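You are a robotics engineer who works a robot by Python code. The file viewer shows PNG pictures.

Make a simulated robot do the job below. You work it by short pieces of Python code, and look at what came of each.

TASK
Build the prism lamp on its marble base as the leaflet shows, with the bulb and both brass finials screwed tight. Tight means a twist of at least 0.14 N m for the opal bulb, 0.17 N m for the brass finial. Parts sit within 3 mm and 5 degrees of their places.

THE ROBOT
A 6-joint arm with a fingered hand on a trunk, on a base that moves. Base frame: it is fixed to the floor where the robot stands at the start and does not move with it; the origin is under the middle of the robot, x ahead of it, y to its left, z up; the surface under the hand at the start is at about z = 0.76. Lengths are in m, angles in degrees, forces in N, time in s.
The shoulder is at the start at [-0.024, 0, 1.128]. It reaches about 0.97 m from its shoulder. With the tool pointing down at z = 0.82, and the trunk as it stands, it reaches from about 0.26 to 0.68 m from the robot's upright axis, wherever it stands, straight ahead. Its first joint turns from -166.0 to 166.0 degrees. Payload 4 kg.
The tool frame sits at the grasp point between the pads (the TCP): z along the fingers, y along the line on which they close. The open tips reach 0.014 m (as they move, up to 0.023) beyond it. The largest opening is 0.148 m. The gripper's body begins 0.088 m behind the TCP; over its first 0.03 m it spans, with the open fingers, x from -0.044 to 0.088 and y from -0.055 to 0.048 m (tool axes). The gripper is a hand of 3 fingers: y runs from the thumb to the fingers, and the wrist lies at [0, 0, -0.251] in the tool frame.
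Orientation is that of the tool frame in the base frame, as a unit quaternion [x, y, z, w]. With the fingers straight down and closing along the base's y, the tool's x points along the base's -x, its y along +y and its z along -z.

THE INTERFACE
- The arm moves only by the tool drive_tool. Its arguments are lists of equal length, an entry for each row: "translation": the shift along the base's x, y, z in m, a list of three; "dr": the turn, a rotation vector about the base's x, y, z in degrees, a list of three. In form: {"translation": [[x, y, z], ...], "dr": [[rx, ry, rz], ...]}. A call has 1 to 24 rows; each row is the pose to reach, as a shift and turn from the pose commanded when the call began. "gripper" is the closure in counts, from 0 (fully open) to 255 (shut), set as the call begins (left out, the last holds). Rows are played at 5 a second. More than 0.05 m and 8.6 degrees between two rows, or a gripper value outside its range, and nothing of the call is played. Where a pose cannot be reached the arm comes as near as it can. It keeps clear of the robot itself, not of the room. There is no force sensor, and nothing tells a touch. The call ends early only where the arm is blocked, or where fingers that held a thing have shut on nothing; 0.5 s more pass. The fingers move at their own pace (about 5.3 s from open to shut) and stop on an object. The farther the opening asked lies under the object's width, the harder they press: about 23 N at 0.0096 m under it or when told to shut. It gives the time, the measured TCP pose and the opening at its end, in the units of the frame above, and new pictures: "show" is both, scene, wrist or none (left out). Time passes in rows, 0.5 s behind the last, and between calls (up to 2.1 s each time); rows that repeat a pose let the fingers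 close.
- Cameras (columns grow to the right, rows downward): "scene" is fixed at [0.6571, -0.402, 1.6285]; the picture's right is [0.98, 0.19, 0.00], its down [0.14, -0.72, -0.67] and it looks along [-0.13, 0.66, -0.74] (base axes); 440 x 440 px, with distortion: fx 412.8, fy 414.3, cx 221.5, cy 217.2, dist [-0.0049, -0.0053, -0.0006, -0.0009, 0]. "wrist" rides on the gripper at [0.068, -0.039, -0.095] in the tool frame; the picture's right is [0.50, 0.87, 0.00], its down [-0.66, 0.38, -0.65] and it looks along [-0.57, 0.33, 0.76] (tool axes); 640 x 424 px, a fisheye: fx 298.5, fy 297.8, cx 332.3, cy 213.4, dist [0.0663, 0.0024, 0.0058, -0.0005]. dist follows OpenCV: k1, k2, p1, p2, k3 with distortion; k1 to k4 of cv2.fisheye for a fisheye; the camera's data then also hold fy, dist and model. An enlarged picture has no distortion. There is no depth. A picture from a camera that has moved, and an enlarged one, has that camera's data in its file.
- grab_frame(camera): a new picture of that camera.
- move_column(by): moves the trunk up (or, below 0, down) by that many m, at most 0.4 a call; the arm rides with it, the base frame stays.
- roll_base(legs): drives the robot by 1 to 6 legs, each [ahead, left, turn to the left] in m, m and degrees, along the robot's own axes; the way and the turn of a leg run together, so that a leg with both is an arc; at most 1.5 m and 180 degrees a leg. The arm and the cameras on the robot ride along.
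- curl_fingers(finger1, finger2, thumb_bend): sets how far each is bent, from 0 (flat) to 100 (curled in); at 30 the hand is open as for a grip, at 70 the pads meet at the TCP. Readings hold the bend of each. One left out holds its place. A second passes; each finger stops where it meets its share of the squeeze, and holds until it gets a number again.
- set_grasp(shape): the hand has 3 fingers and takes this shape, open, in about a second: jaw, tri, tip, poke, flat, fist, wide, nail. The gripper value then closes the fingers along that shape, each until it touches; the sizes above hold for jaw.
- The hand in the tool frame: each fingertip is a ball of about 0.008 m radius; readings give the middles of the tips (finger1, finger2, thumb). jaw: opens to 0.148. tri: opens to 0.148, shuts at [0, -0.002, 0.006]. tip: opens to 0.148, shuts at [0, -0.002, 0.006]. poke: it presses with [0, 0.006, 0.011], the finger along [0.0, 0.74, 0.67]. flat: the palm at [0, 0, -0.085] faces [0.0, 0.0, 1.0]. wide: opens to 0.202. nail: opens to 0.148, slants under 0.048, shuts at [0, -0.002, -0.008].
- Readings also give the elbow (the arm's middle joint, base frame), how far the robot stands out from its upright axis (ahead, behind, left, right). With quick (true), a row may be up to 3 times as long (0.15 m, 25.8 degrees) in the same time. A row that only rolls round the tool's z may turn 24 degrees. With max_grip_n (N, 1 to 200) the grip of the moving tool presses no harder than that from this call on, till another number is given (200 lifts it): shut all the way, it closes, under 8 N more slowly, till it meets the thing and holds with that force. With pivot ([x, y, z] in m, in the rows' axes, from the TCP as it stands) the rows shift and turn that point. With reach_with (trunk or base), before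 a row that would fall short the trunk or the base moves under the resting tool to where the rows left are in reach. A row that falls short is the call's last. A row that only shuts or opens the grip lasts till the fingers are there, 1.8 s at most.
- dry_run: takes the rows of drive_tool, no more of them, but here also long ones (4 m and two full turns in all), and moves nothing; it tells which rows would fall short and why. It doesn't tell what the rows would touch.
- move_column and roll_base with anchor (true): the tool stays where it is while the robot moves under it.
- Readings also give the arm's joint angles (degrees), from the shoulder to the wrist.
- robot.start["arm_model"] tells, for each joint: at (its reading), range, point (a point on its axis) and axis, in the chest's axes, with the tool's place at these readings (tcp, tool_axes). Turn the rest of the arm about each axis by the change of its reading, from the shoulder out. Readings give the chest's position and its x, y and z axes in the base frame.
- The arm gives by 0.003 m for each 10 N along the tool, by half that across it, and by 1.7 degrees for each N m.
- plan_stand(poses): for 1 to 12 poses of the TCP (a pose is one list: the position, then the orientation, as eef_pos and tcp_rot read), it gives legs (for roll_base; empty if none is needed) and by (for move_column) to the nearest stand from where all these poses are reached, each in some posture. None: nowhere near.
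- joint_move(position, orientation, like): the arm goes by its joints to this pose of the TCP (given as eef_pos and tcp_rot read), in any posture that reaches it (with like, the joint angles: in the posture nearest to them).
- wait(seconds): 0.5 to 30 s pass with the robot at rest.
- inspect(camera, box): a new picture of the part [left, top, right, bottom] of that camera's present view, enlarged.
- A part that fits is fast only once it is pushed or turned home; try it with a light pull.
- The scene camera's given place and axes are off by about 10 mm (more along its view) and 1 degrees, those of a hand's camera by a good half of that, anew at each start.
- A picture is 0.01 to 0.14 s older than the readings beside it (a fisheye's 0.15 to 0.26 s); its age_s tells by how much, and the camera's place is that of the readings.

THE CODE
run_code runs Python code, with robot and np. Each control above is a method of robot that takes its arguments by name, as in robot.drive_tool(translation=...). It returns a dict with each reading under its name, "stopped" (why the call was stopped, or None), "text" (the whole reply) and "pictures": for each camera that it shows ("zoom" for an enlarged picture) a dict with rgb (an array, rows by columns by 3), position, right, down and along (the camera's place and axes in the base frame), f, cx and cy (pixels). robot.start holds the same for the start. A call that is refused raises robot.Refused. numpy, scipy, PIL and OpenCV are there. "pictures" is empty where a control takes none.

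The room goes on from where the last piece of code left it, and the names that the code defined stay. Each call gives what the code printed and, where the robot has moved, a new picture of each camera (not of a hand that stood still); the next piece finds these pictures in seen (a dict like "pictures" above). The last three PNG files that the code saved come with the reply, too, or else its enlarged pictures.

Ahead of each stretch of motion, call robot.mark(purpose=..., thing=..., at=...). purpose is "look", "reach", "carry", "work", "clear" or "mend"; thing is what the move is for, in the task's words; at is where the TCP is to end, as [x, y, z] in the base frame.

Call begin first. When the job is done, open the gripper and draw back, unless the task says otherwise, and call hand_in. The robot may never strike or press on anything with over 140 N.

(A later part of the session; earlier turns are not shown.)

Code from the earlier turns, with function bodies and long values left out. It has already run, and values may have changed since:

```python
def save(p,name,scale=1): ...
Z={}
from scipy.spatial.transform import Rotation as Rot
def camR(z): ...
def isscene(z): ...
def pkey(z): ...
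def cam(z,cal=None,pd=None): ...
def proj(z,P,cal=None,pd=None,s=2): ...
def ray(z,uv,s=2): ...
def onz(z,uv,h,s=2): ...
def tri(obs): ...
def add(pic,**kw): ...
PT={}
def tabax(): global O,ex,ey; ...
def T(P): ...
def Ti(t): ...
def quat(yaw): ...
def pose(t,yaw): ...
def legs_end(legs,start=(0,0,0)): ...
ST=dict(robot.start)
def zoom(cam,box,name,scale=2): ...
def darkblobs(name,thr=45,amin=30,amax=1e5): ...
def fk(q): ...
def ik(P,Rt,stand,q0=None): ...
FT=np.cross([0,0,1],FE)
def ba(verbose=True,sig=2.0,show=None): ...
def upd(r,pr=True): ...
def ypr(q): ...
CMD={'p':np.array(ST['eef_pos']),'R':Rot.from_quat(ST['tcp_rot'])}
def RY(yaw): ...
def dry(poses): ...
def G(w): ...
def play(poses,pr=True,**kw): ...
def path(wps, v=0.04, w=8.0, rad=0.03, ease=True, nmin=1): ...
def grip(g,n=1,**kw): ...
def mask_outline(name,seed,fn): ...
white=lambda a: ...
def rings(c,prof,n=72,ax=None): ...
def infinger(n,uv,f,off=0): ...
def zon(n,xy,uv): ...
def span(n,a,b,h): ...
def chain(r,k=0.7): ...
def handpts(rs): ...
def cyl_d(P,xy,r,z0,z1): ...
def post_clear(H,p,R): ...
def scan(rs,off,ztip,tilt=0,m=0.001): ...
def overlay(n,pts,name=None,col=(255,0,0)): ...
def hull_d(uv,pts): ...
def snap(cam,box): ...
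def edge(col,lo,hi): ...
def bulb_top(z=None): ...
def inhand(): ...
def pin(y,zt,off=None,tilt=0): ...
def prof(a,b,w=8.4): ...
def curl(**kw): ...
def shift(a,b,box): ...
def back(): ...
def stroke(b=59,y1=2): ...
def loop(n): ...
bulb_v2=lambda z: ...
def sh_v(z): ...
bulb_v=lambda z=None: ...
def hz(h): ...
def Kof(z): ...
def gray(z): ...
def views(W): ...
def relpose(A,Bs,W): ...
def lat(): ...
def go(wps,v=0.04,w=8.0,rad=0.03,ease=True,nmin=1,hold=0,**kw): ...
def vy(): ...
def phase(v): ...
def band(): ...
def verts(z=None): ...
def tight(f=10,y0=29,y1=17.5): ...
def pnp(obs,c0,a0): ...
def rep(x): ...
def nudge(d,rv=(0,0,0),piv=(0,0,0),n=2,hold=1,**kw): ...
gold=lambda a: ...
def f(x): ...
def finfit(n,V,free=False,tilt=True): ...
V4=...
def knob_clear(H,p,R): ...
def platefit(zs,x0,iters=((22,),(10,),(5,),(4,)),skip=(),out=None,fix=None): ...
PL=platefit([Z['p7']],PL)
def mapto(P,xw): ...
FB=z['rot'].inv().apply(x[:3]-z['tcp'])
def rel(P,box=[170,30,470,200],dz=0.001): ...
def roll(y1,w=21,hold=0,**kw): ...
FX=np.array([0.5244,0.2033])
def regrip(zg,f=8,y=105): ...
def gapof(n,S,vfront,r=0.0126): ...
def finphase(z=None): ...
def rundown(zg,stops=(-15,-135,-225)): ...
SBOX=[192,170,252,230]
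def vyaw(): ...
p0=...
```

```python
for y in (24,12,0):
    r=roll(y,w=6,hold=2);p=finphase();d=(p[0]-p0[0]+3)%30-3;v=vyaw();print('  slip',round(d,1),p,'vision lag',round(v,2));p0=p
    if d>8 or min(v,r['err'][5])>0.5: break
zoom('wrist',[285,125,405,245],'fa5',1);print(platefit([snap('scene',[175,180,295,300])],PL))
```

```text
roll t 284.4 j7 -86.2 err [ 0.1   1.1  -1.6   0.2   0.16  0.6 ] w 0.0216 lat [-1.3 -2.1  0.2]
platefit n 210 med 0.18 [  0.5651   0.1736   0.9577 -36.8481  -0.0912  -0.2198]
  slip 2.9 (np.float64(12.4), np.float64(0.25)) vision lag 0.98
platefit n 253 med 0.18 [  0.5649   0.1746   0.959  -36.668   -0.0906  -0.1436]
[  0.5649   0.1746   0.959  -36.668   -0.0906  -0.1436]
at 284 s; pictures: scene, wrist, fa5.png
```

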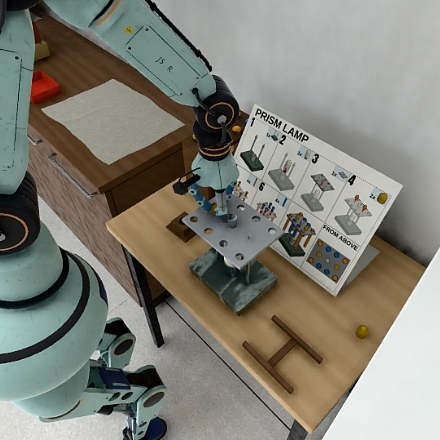

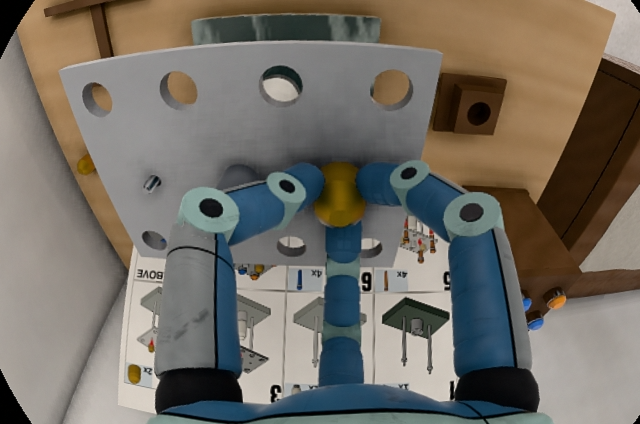

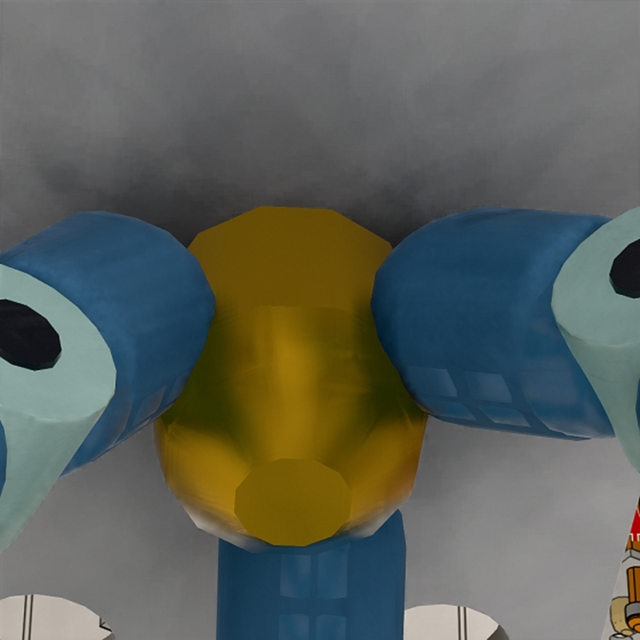

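```python
robot.mark(purpose='clear',thing='brass finial',at=list(CMD['p']))
r=grip(G(0.034));print('spring',v-vyaw(),finphase())
PL=platefit([snap('scene',[175,180,295,300])],PL)
C1,d1=ray('all',(760,687));C2,d2=ray('w0d',(100,703))
t=np.linalg.solve(np.c_[d1[:2],-d2[:2]],(C2-C1)[:2]);print('wall edge',T(C1+t[0]*d1),'table edge',T(onz('c1a',(0,590),.76)),T(onz('c1a',(575,1280),.76)),'finB',T(PT['finB']))
z=zoom('scene',[325,295,400,370],'fin2',1);print(shift(Z['fin']['rgb'].astype(np.float32),z['rgb'].astype(np.float32),(170,165,265,265)))
```

```text
t 286.1 stop None pos [0.5249, 0.2037, 0.9781] yaw/tilt [24.13  0.16  0.2 ] w 0.0349 bend [61.0, 61.0, 61.0] q [15.7, 8.4, 0.0, 126.4, 3.6, 38.2, -85.7]
   err [0.5  0.4  0.1  0.2  0.16 0.13]
platefit n 208 med 0.17 [  0.5659   0.1736   0.9574 -36.7572  -0.1048  -0.2008]
spring 0.5630957172388378 (np.float64(13.3), np.float64(0.35))
platefit n 245 med 0.19 [  0.5649   0.1748   0.9589 -36.6002  -0.0884  -0.107 ]
wall edge [ 0.3753 -0.1301  1.1653] table edge [ 0.3569 -0.0172  0.76  ] [0.3582 0.1478 0.76  ] finB [0.3055 0.1009 0.7896]
(0, 0, 0.98)
at 286 s; pictures: scene, wrist, fin2.png
```

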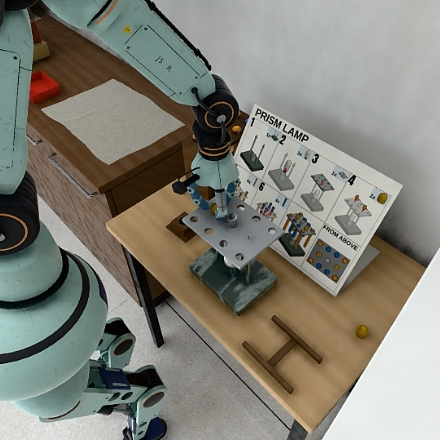

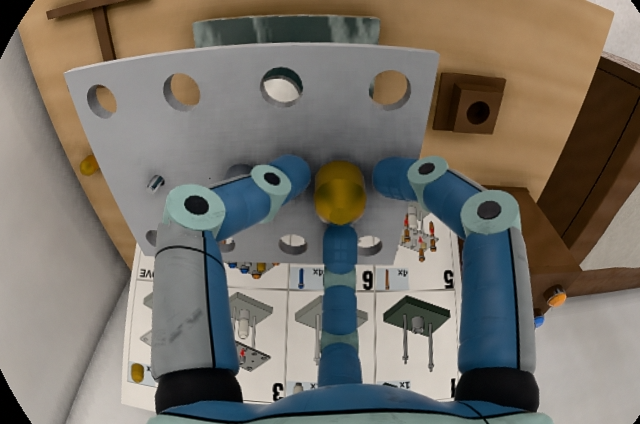

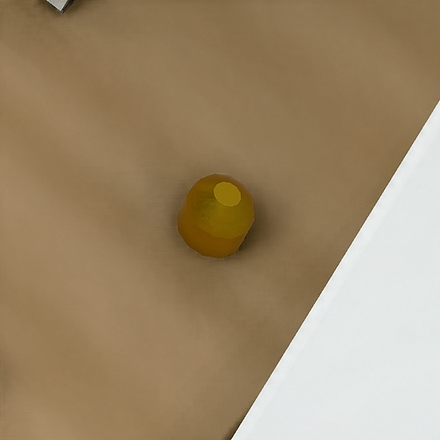

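```python
fb=onz('fin',(454,388),0.7875);print(fb)
tgt=np.r_[fb[:2]-0.002*ex[:2],0.815]
wps=[np.r_[CMD['p'][:2],1.035,22],np.r_[Ti([0.22,0.04,1.03]),-6.6],np.r_[Ti([0.29,0.095,0.90]),-6.6],np.r_[tgt,-6.6]]
print(dry([(w[:3],RY(w[3])) for w in wps]))
robot.mark(purpose='reach',thing='brass finial',at=list(tgt))
go(wps,v=0.032,rad=0.025,hold=2,gripper=G(0.038))
zoom('wrist',[285,105,405,225],'fb1',2);zoom('scene',[300,200,440,360],'fb1s',2);print(proj('fb1',fb))
```

```text
[0.8713 0.0746 0.7875]
every row is in reach
fingertips at the last pose, as now bent (base frame): [[0.851, 0.09, 0.81], [0.894, 0.086, 0.811], [0.867, 0.051, 0.81]]
t 290.5 stop None pos [0.8716, 0.0751, 0.8156] yaw/tilt [-6.77 -0.13  0.34] w 0.0386 bend [60.0, 60.0, 60.0] q [40.5, 63.2, 0.0, 54.8, 6.2, 56.3, -80.2]
   err [ 1.95 -0.67  0.6   0.34 -0.13 -0.17]
[533.1899 735.1842]
at 291 s; pictures: scene, wrist, fb1.png, fb1s.png
```

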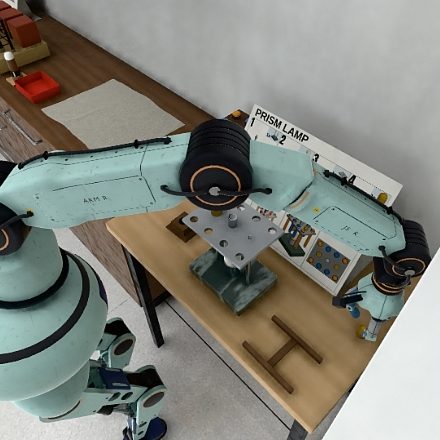

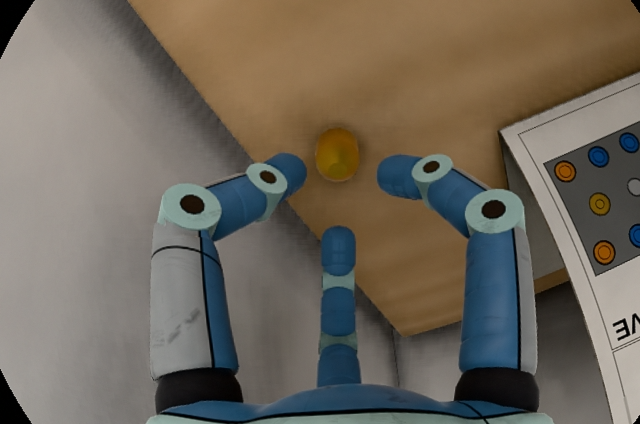

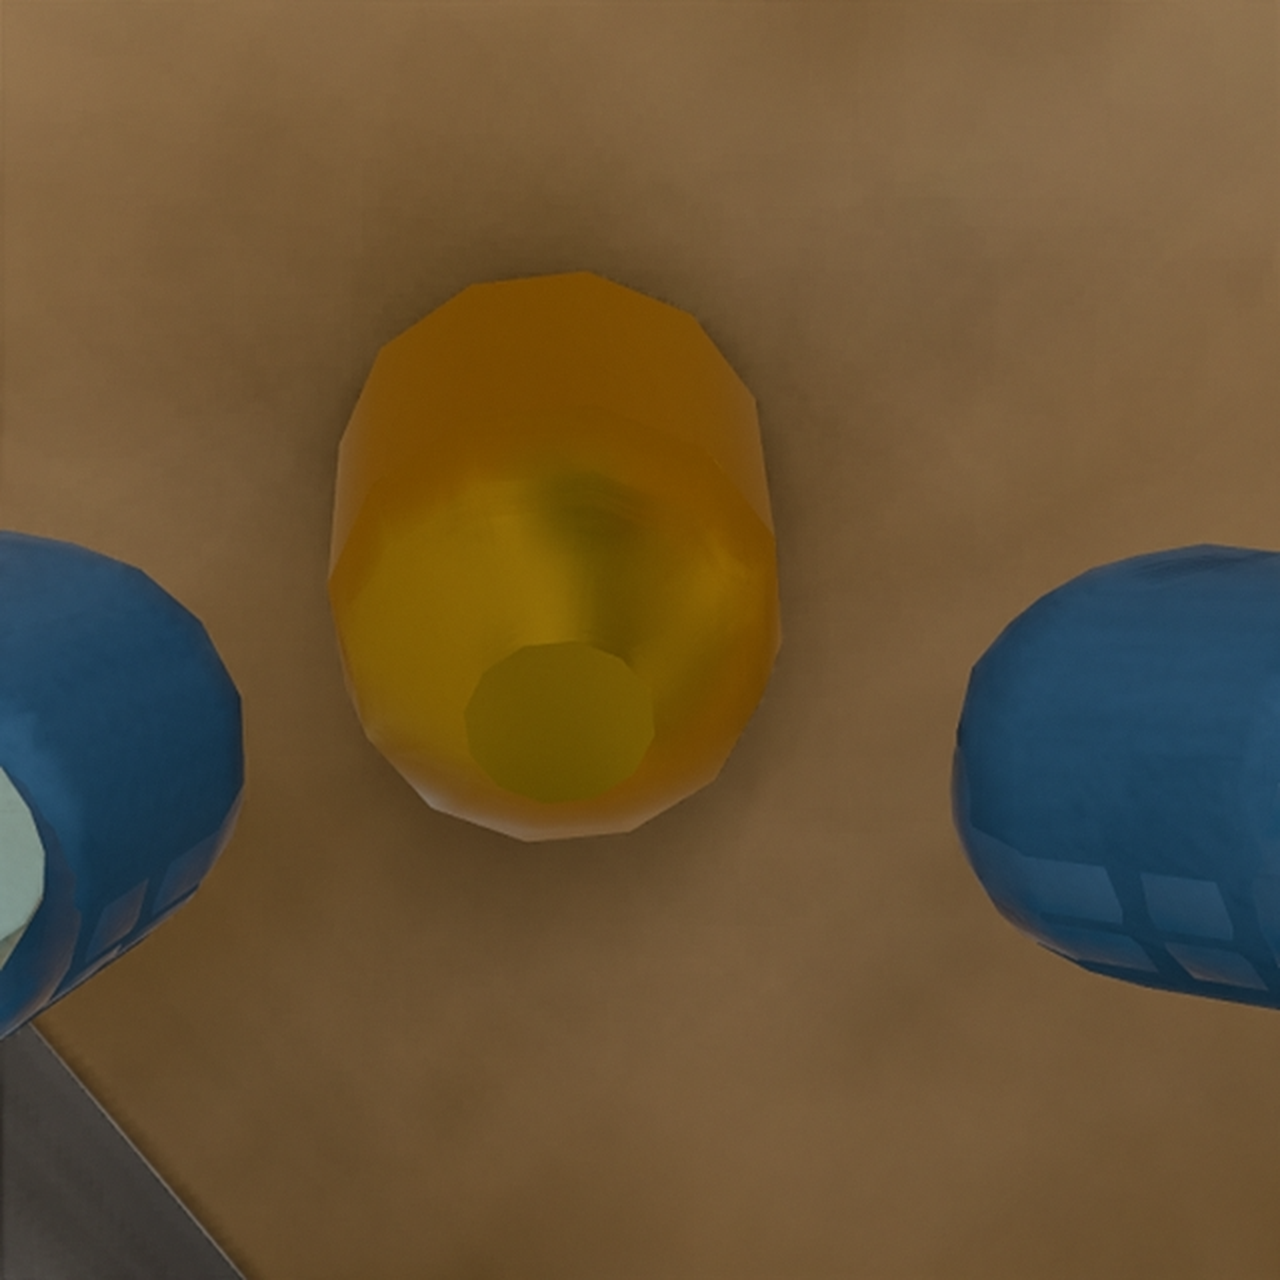

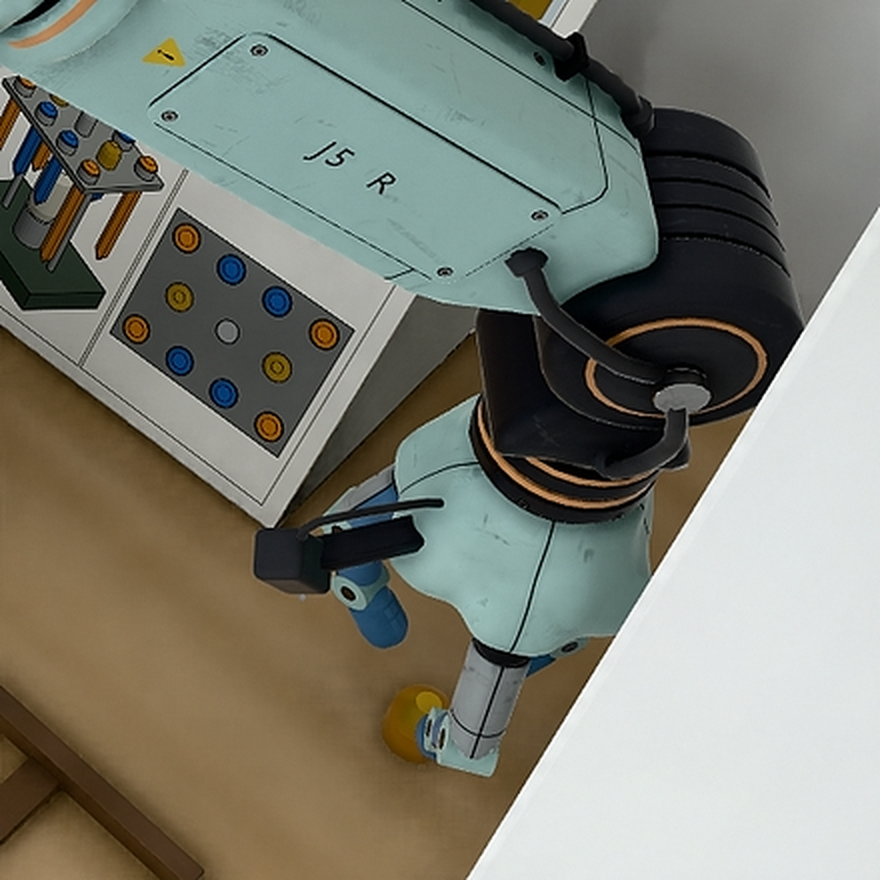

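```python
tgt=[0.8697,0.0762,0.778]
robot.mark(purpose='reach',thing='brass finial',at=tgt)
go([tgt+[-6.6]],v=0.016,gripper=G(0.035),hold=2)
z=zoom('wrist',[285,125,405,245],'fb2',2);print(proj(z,z['tcp']+z['rot'].apply([0,0,-.009])))
```

```text
t 291.7 stop None pos [0.871, 0.0767, 0.7769] yaw/tilt [-6.77 -0.13  0.34] w 0.0348 bend [61.0, 61.0, 61.0] q [40.2, 67.2, 0.0, 53.1, 6.4, 53.9, -80.2]
   err [ 1.3   0.5  -1.1   0.34 -0.13 -0.17]
[614.1824 996.6684]
at 292 s; pictures: scene, wrist, fb2.png
```

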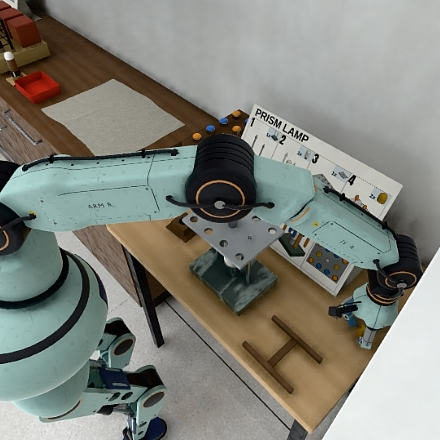

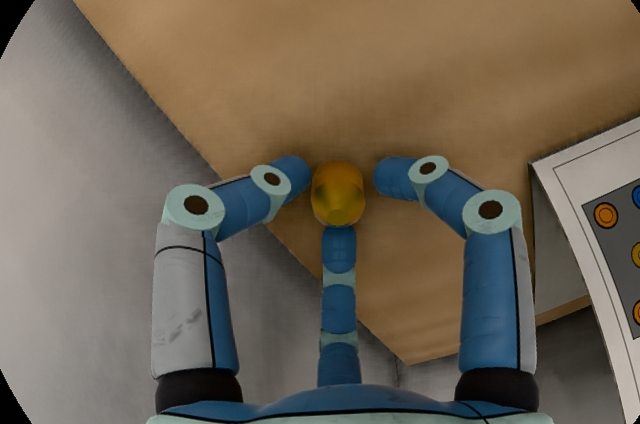

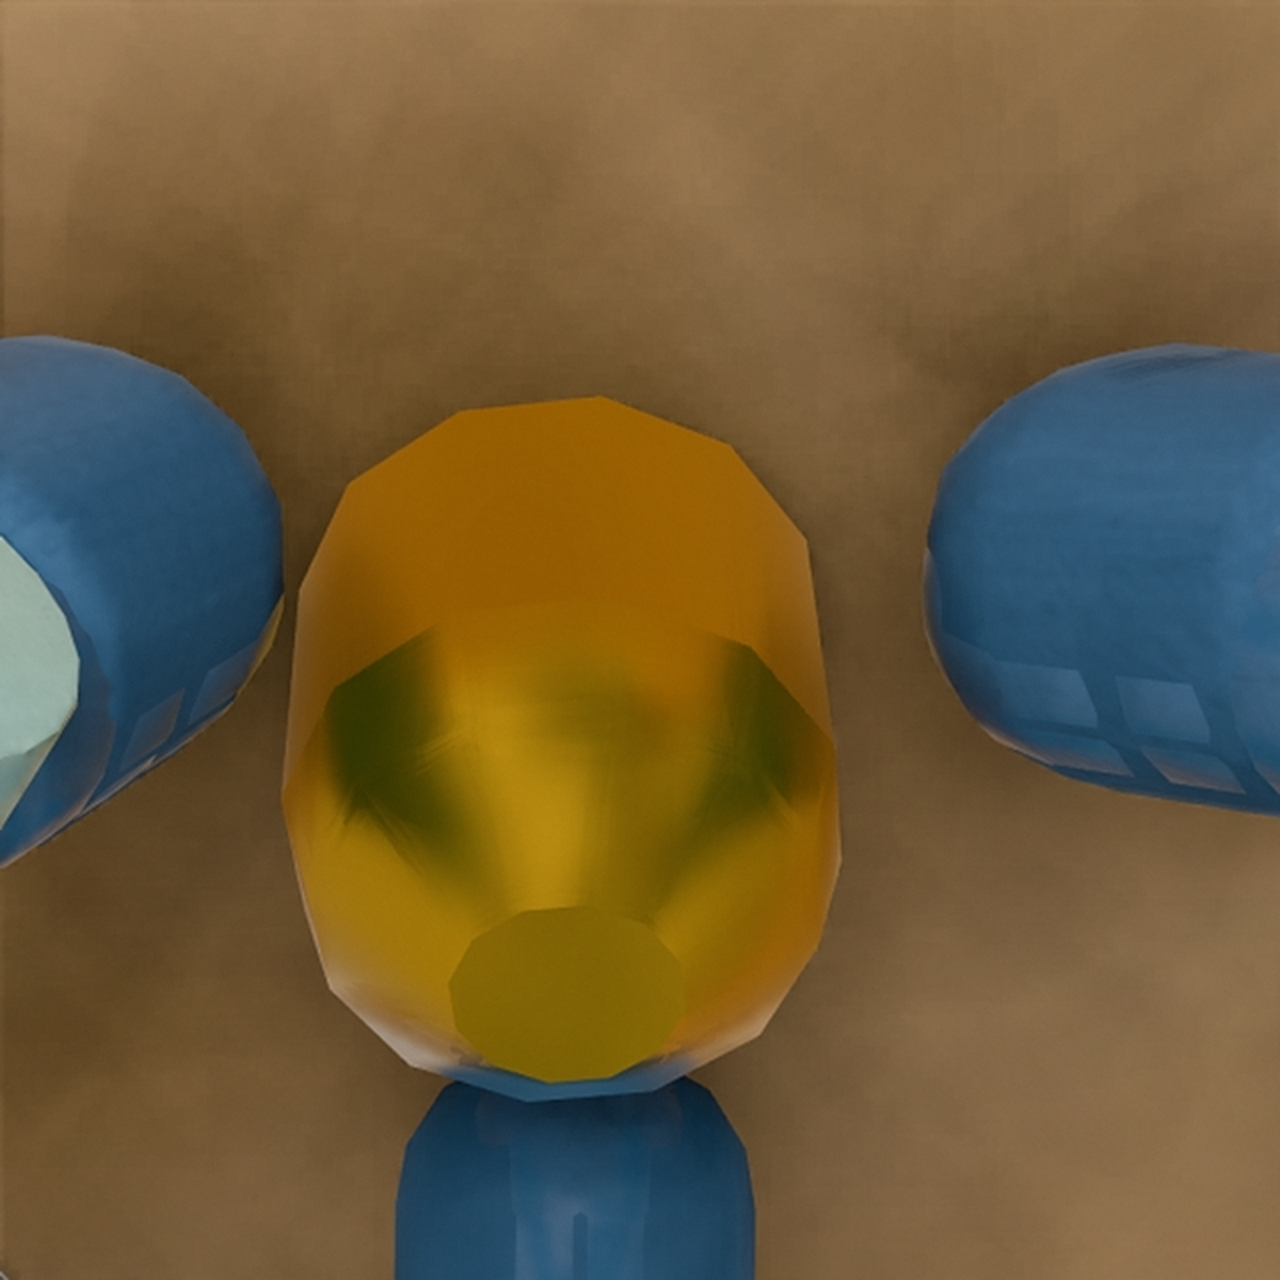

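```python
z0=Z['w0a'];MR=z0['rot'].inv().as_matrix()@camR(z0);MP=z0['rot'].inv().apply(z0['position']-z0['tcp']);print(MP)
def fixtool(z):
    if not isscene(z): z['rot']=Rot.from_matrix(camR(z)@MR.T);z['tcp']=z['position']-z['rot'].apply(MP)
    return z
for n in ('w1m','c1','fa3','fa4','fb2'):
    z=Z[n];t=z['tcp'].copy();fixtool(z);print(n,(z['tcp']-t)*1e3)
_snap=snap;_zoom2=zoom
snap=lambda c,b:fixtool(_snap(c,b))
zoom=lambda c,b,n,s=2:fixtool(_zoom2(c,b,n,s))
z=Z['fb2'];print(proj(z,z['tcp']+z['rot'].apply([0,0,-.009])));finfit('fa4',V4)
robot.mark(purpose='reach',thing='brass finial',at=list(CMD['p']))
grip(255,max_grip_n=10);print(ST['fingertips'])
assert 0.018<ST['width']<0.027
sR=PT['studR'];tgt=[sR[0]-.0007,sR[1]-.0008,1.003]
wps=[np.r_[Ti([0.295,0.097,0.86]),-6.6],np.r_[Ti([0.21,0.03,1.035]),0],np.r_[tgt[:2],1.03,35],tgt+[40]]
robot.mark(purpose='carry',thing='brass finial',at=tgt)
go(wps,v=0.03,rad=0.02,hold=2)
zoom('wrist',[285,125,405,245],'fb4',2);zoom('scene',[220,198,280,258],'fb4s',2);
```

```text
[ 0.0669 -0.0397 -0.0948]
w1m [-0.8793 -2.031  -0.3231]
c1 [ 0.6697 -0.8584  0.8522]
fa3 [-0.7847 -0.9001 -1.2947]
fa4 [-1.0937 -1.2193 -0.7746]
fb2 [-0.337  -0.8723  0.9112]
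[599.4806 999.5096]
bottom-tcp [ -0.16   1.06 -15.65] tilt [ 0.3665 -0.113 ] ang 297.3168036079845 rms 1.6306221046841445 []
t 293.2 stop None pos [0.871, 0.0765, 0.7769] yaw/tilt [-6.65 -0.25  0.33] w 0.0206 bend [65.0, 65.0, 64.0] q [40.2, 67.2, 0.0, 53.2, 6.4, 53.9, -80.2]
   err [ 1.3   0.3  -1.1   0.33 -0.25 -0.05]
[[0.0152, 0.0091, 0.0059], [-0.0146, 0.0088, 0.0063], [0.0002, -0.0169, 0.0053]]
t 297.5 stop None pos [0.6049, 0.1422, 1.0043] yaw/tilt [40.24  0.04  0.11] w 0.0202 bend [65.0, 65.0, 65.0] q [29.0, 11.8, 0.0, 116.4, 5.3, 45.5, -115.9]
   err [ 0.27 -1.72  1.3   0.11  0.04  0.24]
at 298 s; pictures: scene, wrist, fb4.png, fb4s.png
```

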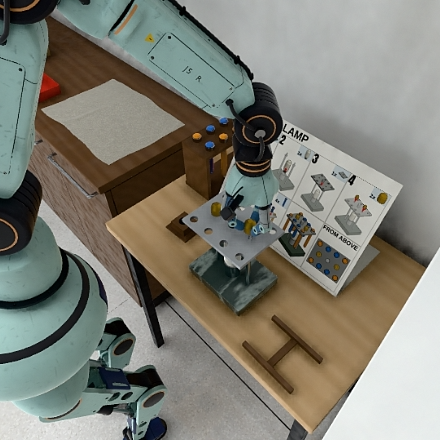

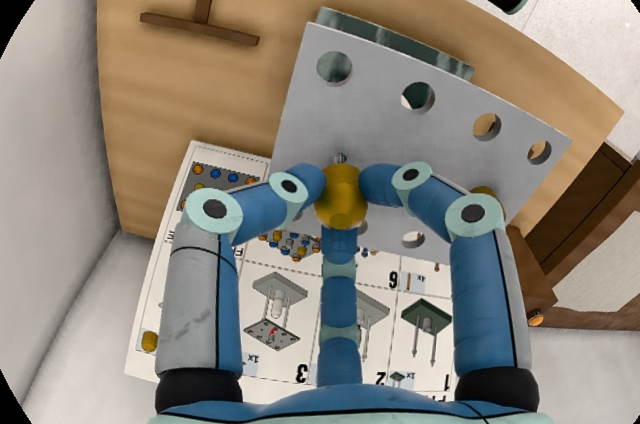

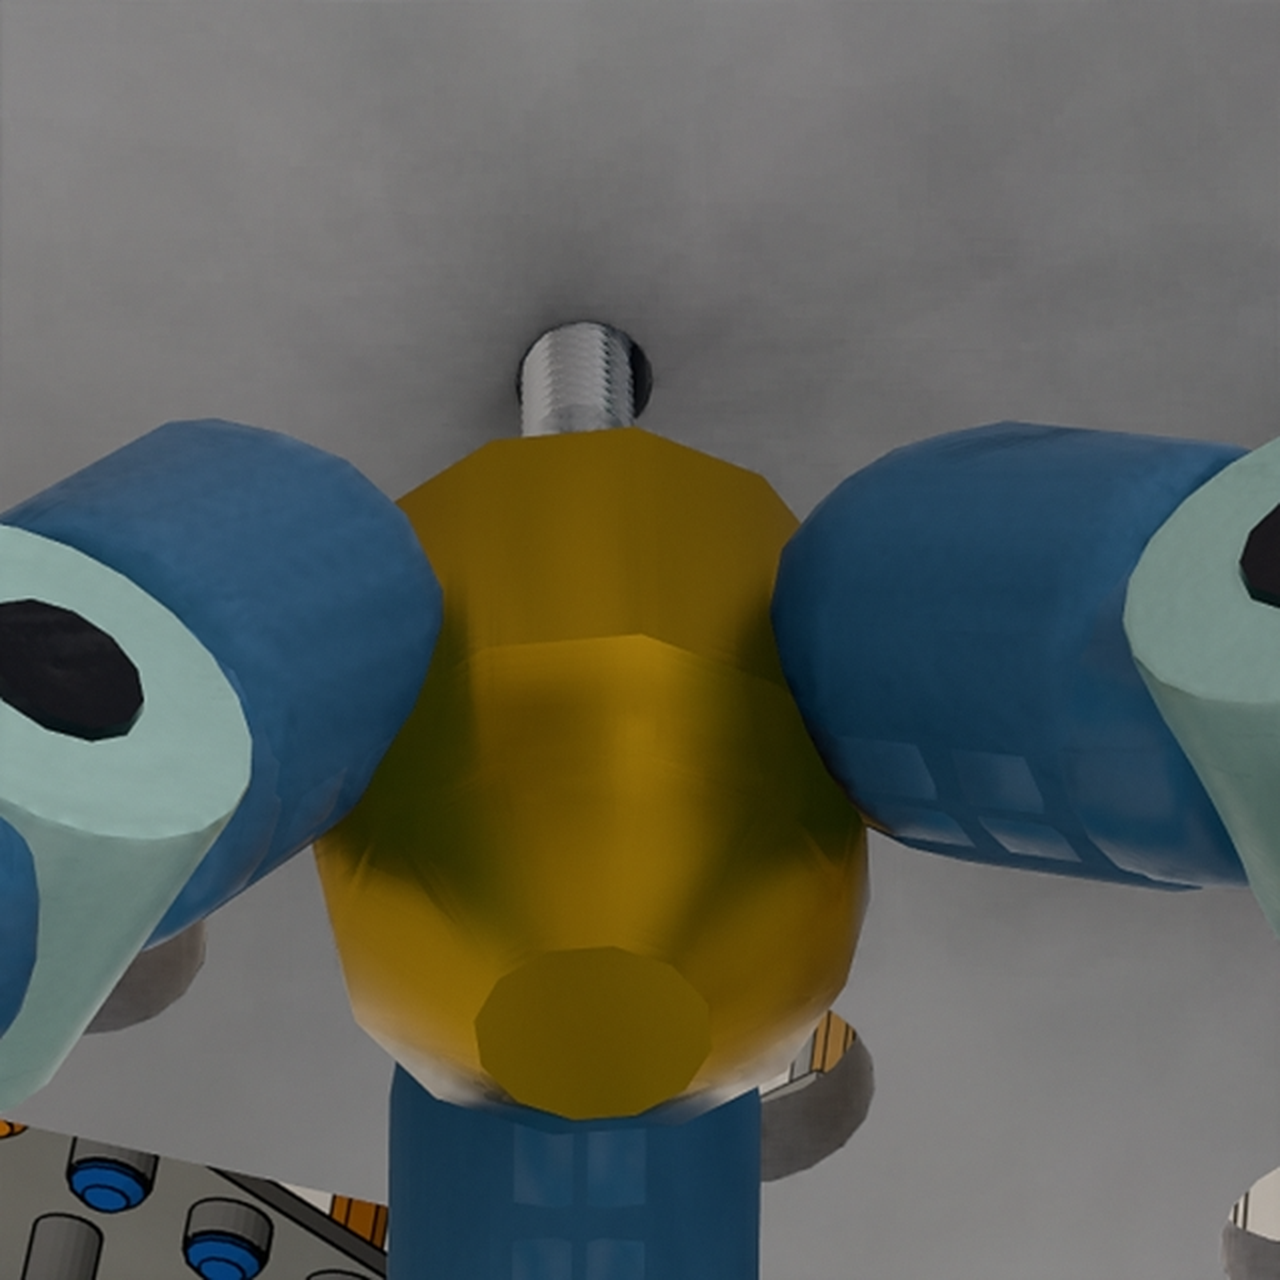

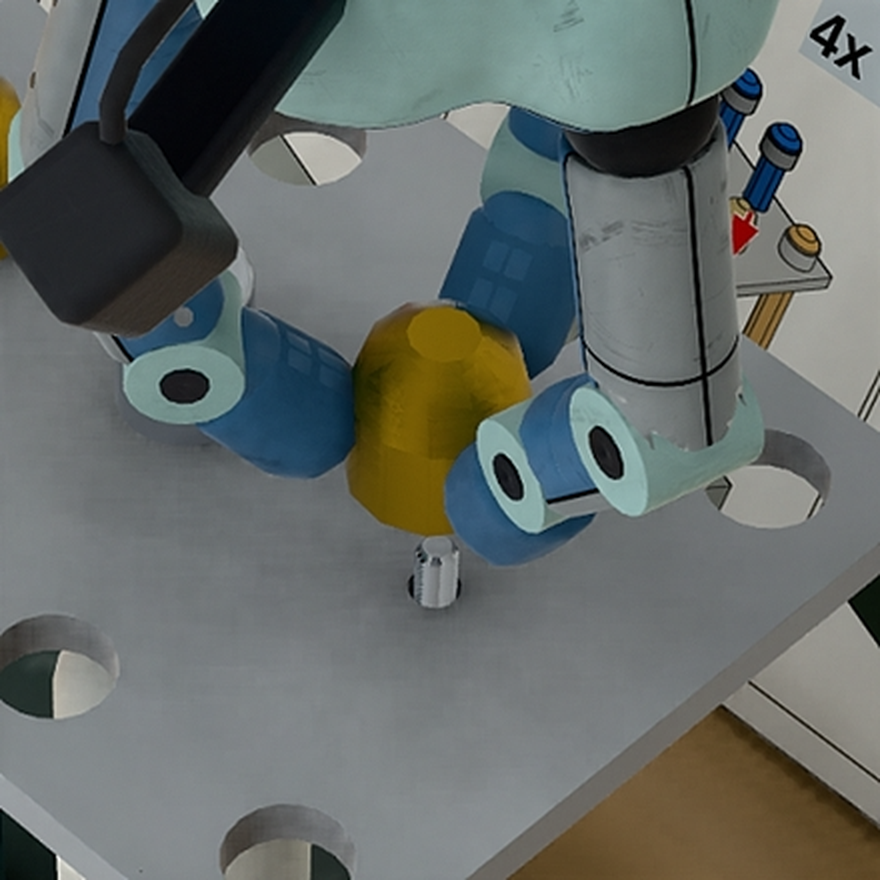

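```python
import inspect as _i
print(CMD)
print({k:ST[k] for k in ST if k not in ('text','pictures')})
z1=zoom('wrist',[285,125,405,245],'fb5')
z2=zoom('scene',[220,198,280,258],'fb5s')
```

```text
{'p': array([0.6046, 0.1439, 1.003 ]), 'R': Rotation.from_matrix(array([[-0.766 , -0.6428,  0.    ],
                            [-0.6428,  0.766 ,  0.    ],
                            [-0.    ,  0.    , -1.    ]])), 'yaw': np.float64(40.0)}
{'stopped': None, 't': 297.5, 'eef_pos': [0.6049, 0.1422, 1.0043], 'tcp_rot': [-0.344, 0.939, 0.001, 0.0], 'width': 0.0202, 'shape': 'jaw', 'bend': [65.0, 65.0, 65.0], 'fingertips': [[0.0151, 0.0096, 0.0048], [-0.0142, 0.0078, 0.0057], [0.0003, -0.0175, 0.0061]], 'joint angles': [29.0, 11.8, 0.0, 116.4, 5.3, 45.5, -115.9], 'elbow': [0.3423, 0.0699, 1.4695], 'trunk travel left (down, up)': [-0.277, 0.04], 'robot x, y, heading': [0.2201, 0.0206, 47.0], 'stands out': [0.413, 0.276, 0.336, 0.261], 'chest position': [0.183, -0.019, 1.1315], 'chest axes': [[0.6779, 0.7236, -0.13], [-0.7297, 0.6837, 0.0], [0.0889, 0.0948, 0.9915]], 'arm_model': {'at': [-41.04, 10.57, 0.0, 102.77, -5.61, 61.11, -46.47], 'range': [[-164.0, 164.0], [-84.0, 118.0], [0.0, 0.0], [2.0, 147.0], [-164.0, 164.0], [-115.0, 115.0], [-172.0, 172.0]], 'point': [[0.03, 0.0, -0.1675], [0.03, 0.0, 0.0], [0.0455, 0.0135, 0.1104], [0.11, 0.0697, 0.3611], [0.198, 0.1462, 0.3522], [0.3607, 0.2879, 0.259], [0.3698, 0.2879, 0.1896]], 'axis': [[0.0, 0.0, -1.0], [-0.6566, 0.7542, 0.0], [0.0, 0.0, 0.0], [-0.6566, 0.7542, 0.0], [0.6925, 0.6029, -0.3962], [-0.6827, 0.7252, -0.0898], [0.1304, 0.0, -0.9915]], 'slides': [False, False, False, False, False, False, False], 'tcp': [0.3934, 0.2879, 0.0105], 'tool_axes': [[-0.9915, 0.0002, -0.1304], [0.0002, 1.0, 0.0], [0.1304, 0.0, -0.9915]]}, 'stopped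 in leg 1': "the robot was blocked (the scanner: something stands in the base's way); the commanded pose is now the measured one", "joints allow a turn about the tool's z of": [280.0, -50.0]}
at 298 s; pictures: fb5.png, fb5s.png
```

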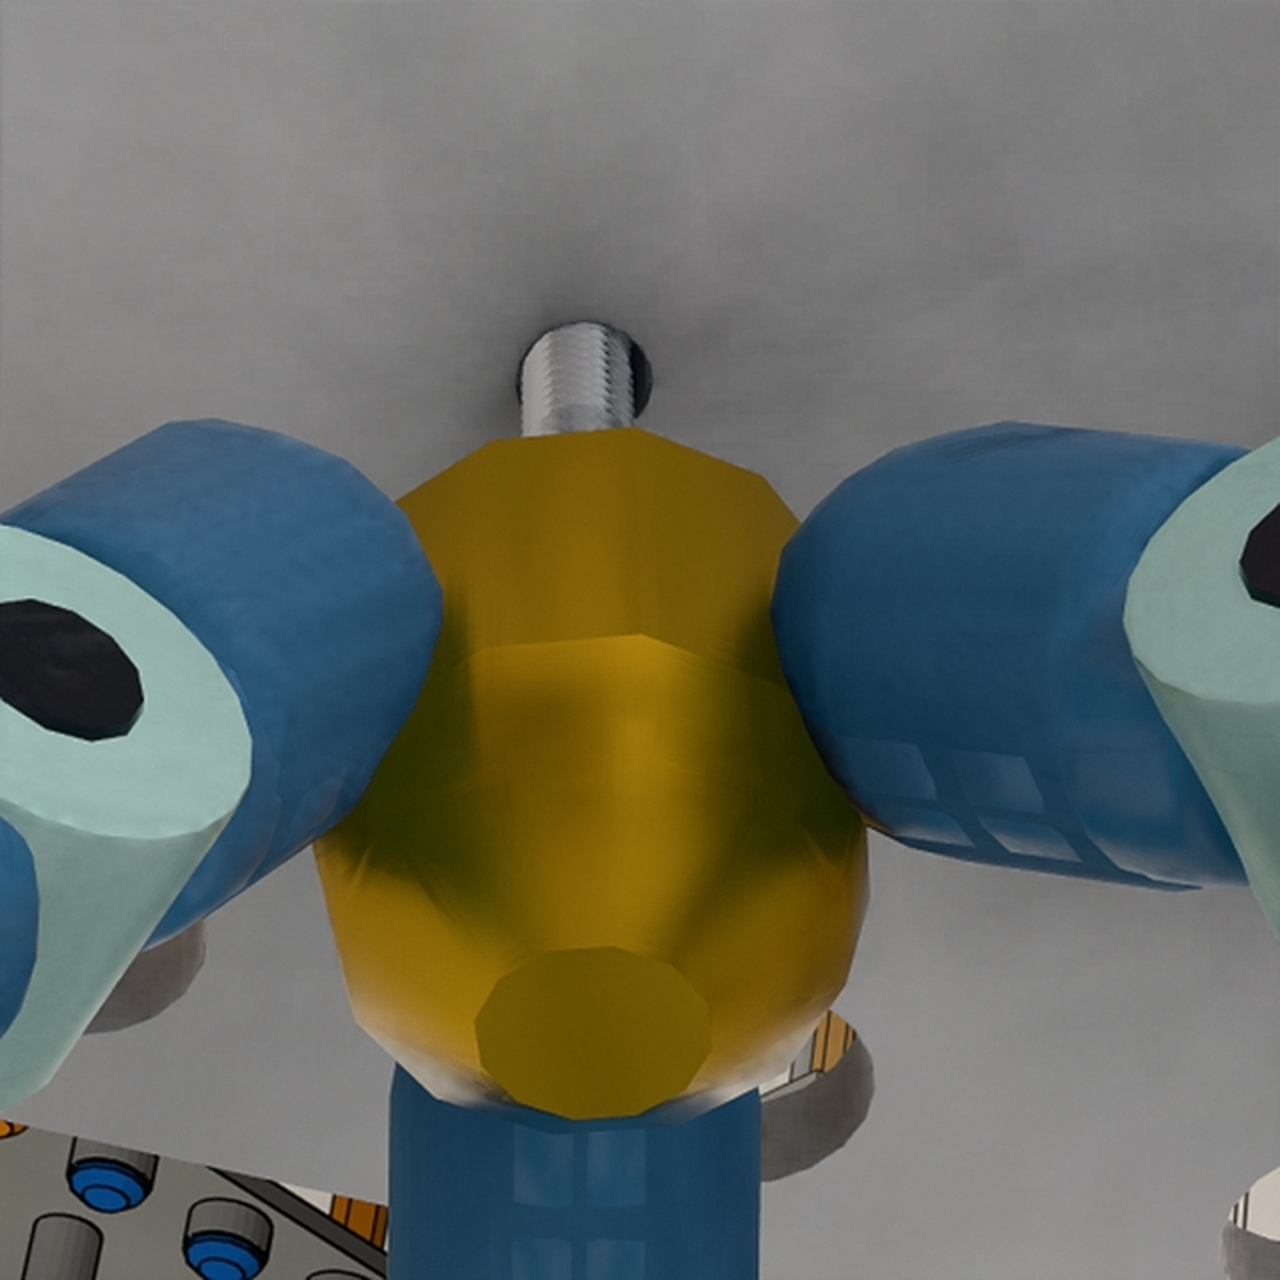

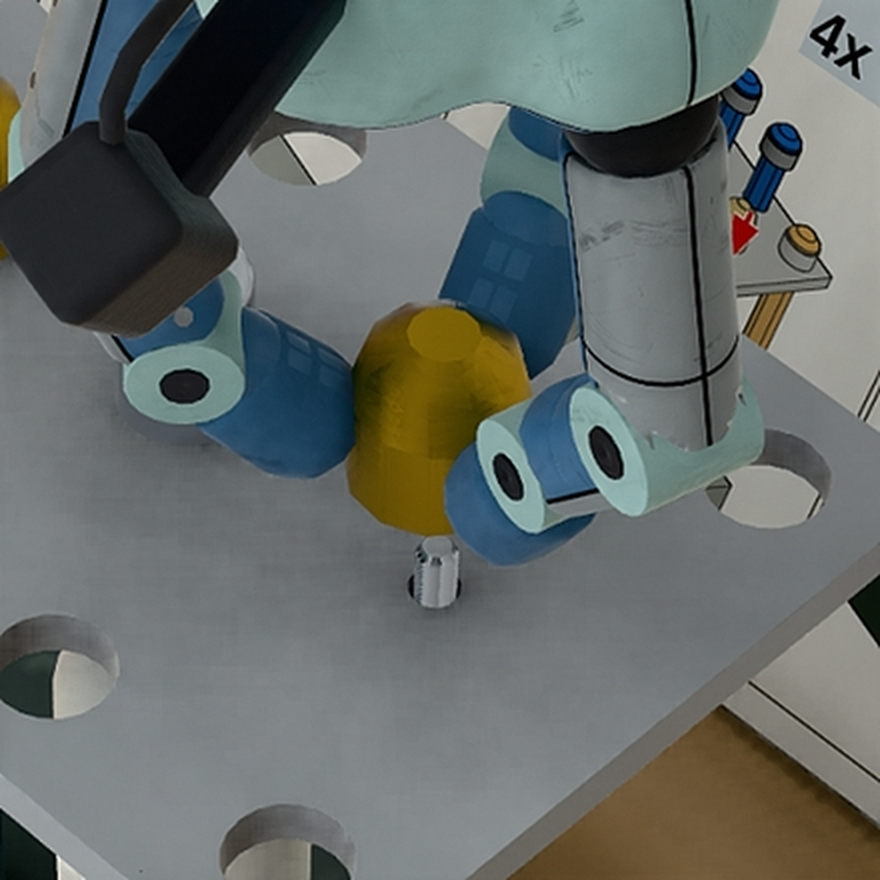

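```python
zs,zw=Z['fb5s'],Z['fb5']
a=onz(zs,(445,334),1.0128);b=onz(zs,(438,546),0.9685);print(a,b,(a-b)*1e3)
a=onz(zw,(592,1033),zw['tcp'][2]+0.0085);b=onz(zw,(578,378),PL[2]);print(zw['tcp'],a,b,(a-b)*1e3)
```

```text
[0.6048 0.1446 1.0128] [0.6056 0.1445 0.9685] [-0.7365  0.1588 44.3   ]
[0.6043 0.1415 1.0033] [0.6054 0.1437 1.0118] [0.605  0.1431 0.9589] [ 0.3863  0.5948 52.9098]
at 298 s; pictures: none, as the robot has not moved
```

```python
print(FB, FT)
C,d=ray(zw,(592,1033));Ri=zw['rot'].inv();Ct=Ri.apply(C-zw['tcp']);dt=Ri.apply(d);t=-(Ct[:2]@dt[:2])/(dt[:2]@dt[:2]);print('top in tool',Ct+t*dt)
```

```text
[0.0002 0.0012 0.0164] [[-0.5    0.866  0.   ]
 [-0.5   -0.866  0.   ]
 [ 1.    -0.     0.   ]]
top in tool [-0.0002 -0.0003 -0.0111]
at 298 s; pictures: none, as the robot has not moved
```

```python
FX=np.array([0.6047,0.1438]);SBOX=[220,198,280,258]
robot.mark(purpose='carry',thing='brass finial',at=[0.6047,0.1438,0.979])
r=go([np.r_[FX,0.990,-36],np.r_[FX,0.979,-36]],v=0.003,w=8.4,rad=0.002,hold=2)
print(lat(),ST['fingertips'])
z1=zoom('wrist',[285,125,405,245],'fb6')
z2=zoom('scene',SBOX,'fb6s')
```

```text
t 300.7 stop None pos [0.6063, 0.1437, 0.98] yaw/tilt [-35.86  -0.14   0.07] w 0.0198 bend [65.0, 65.0, 65.0] q [28.7, 14.3, 0.0, 117.6, 5.3, 41.6, -39.7]
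   err [ 1.6  -0.1   1.    0.07 -0.14  0.14]
[-0.8  0.3  0.3] [[0.0156, 0.0081, 0.0046], [-0.0142, 0.0078, 0.0057], [0.0003, -0.0175, 0.0061]]
at 301 s; pictures: scene, wrist, fb6.png, fb6s.png
```

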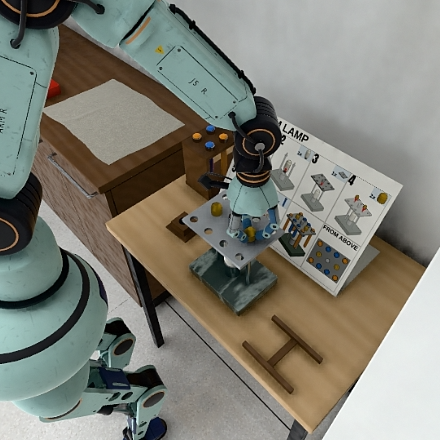

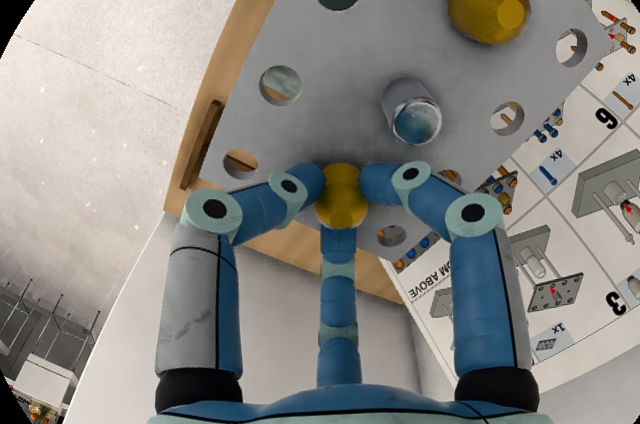

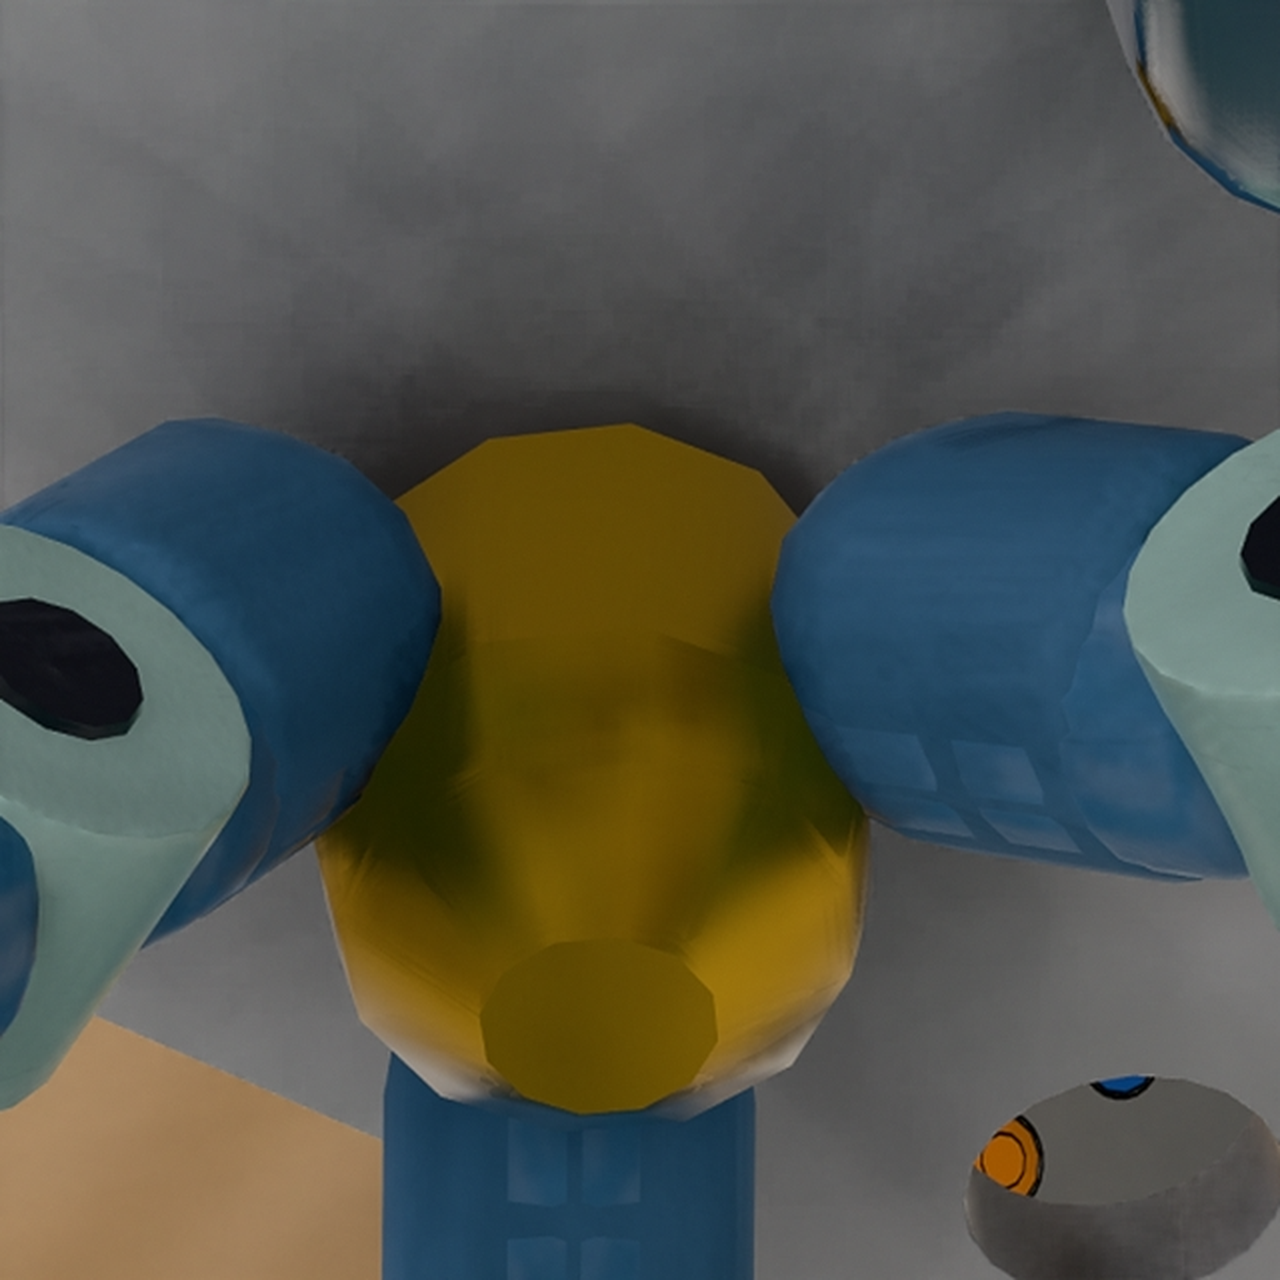

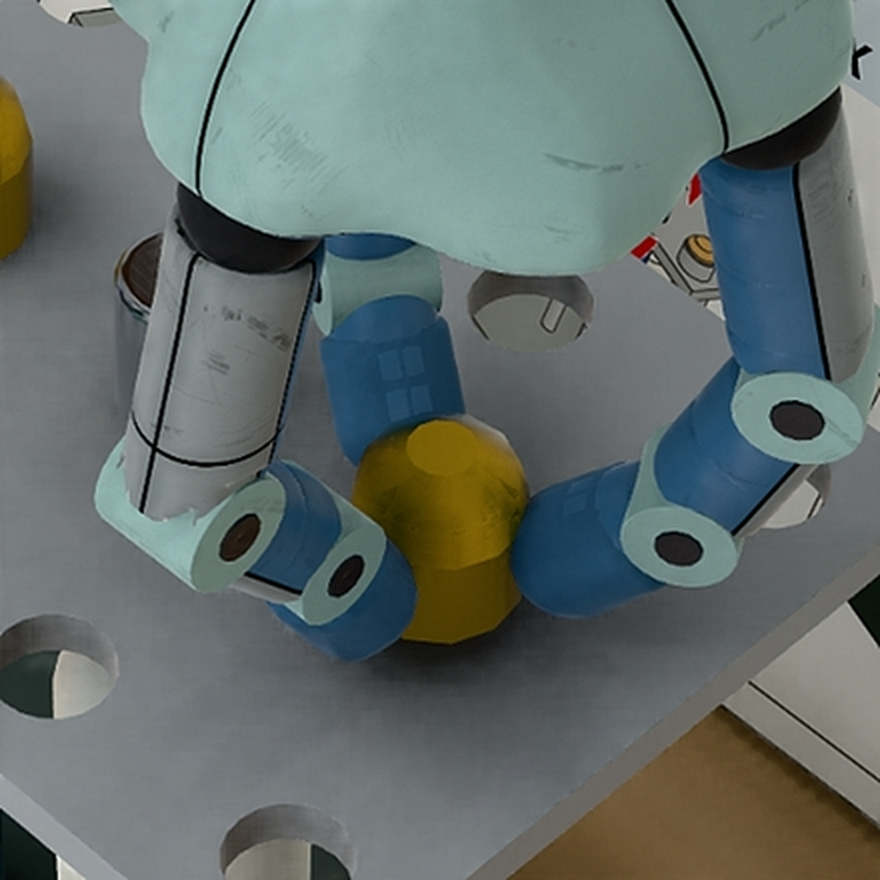

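```python
zs=Z['fb6s'];b=onz(zs,(438,546),0.9685)
for h in (0.988,0.989,0.990,0.991,0.992): print(h,(onz(zs,(442,447),h)-b)*1e3)
print(finphase())
```

```text
0.988 [-0.3683  1.469  19.5   ]
0.989 [-0.2973  0.6222 20.5   ]
0.99 [-0.2264 -0.2245 21.5   ]
0.991 [-0.1555 -1.0713 22.5   ]
0.992 [-0.0845 -1.9181 23.5   ]
(np.float64(23.2), np.float64(0.3))
at 301 s; pictures: 649_zoom.png
```

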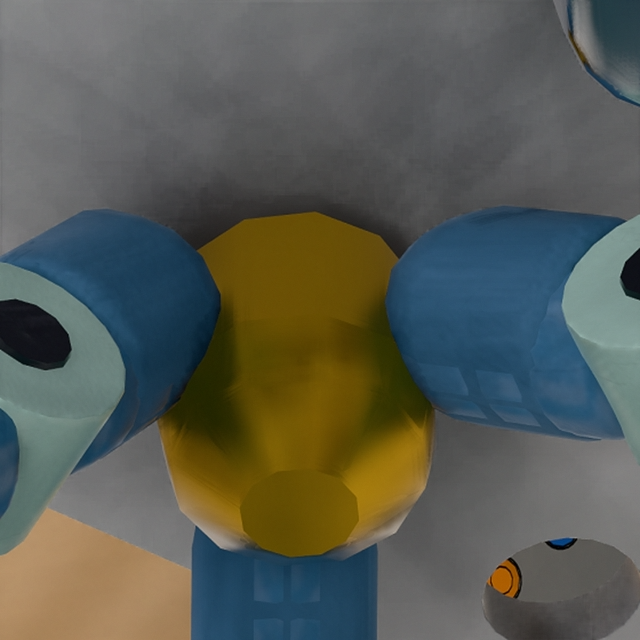

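```python
robot.mark(purpose='work',thing='brass finial',at=[0.6047,0.1438,0.978])
go([np.r_[FX,0.978,-42]],pr=False)
roll(-214,w=18)
print(finphase())
z2=zoom('scene',SBOX,'fb7s')
r=go([np.r_[FX,0.9825,-214]],hold=2)
z2=zoom('scene',SBOX,'fb8s')
```

```text
roll t 303.9 j7 138.3 err [ 0.4  -1.6   1.3  -0.08  0.14  0.03] w 0.0206 lat [ 0.2  1.1 -0.1]
(np.float64(23.2), np.float64(0.26))
t 304.4 stop None pos [0.6048, 0.1433, 0.9805] yaw/tilt [146.17   0.29  -0.15] w 0.0205 bend [65.0, 65.0, 64.0] q [28.7, 14.3, 0.0, 117.4, 5.3, 42.1, 138.3]
   err [ 0.1  -0.5  -2.   -0.15  0.29  0.17]
at 304 s; pictures: scene, wrist, fb7s.png, fb8s.png
```

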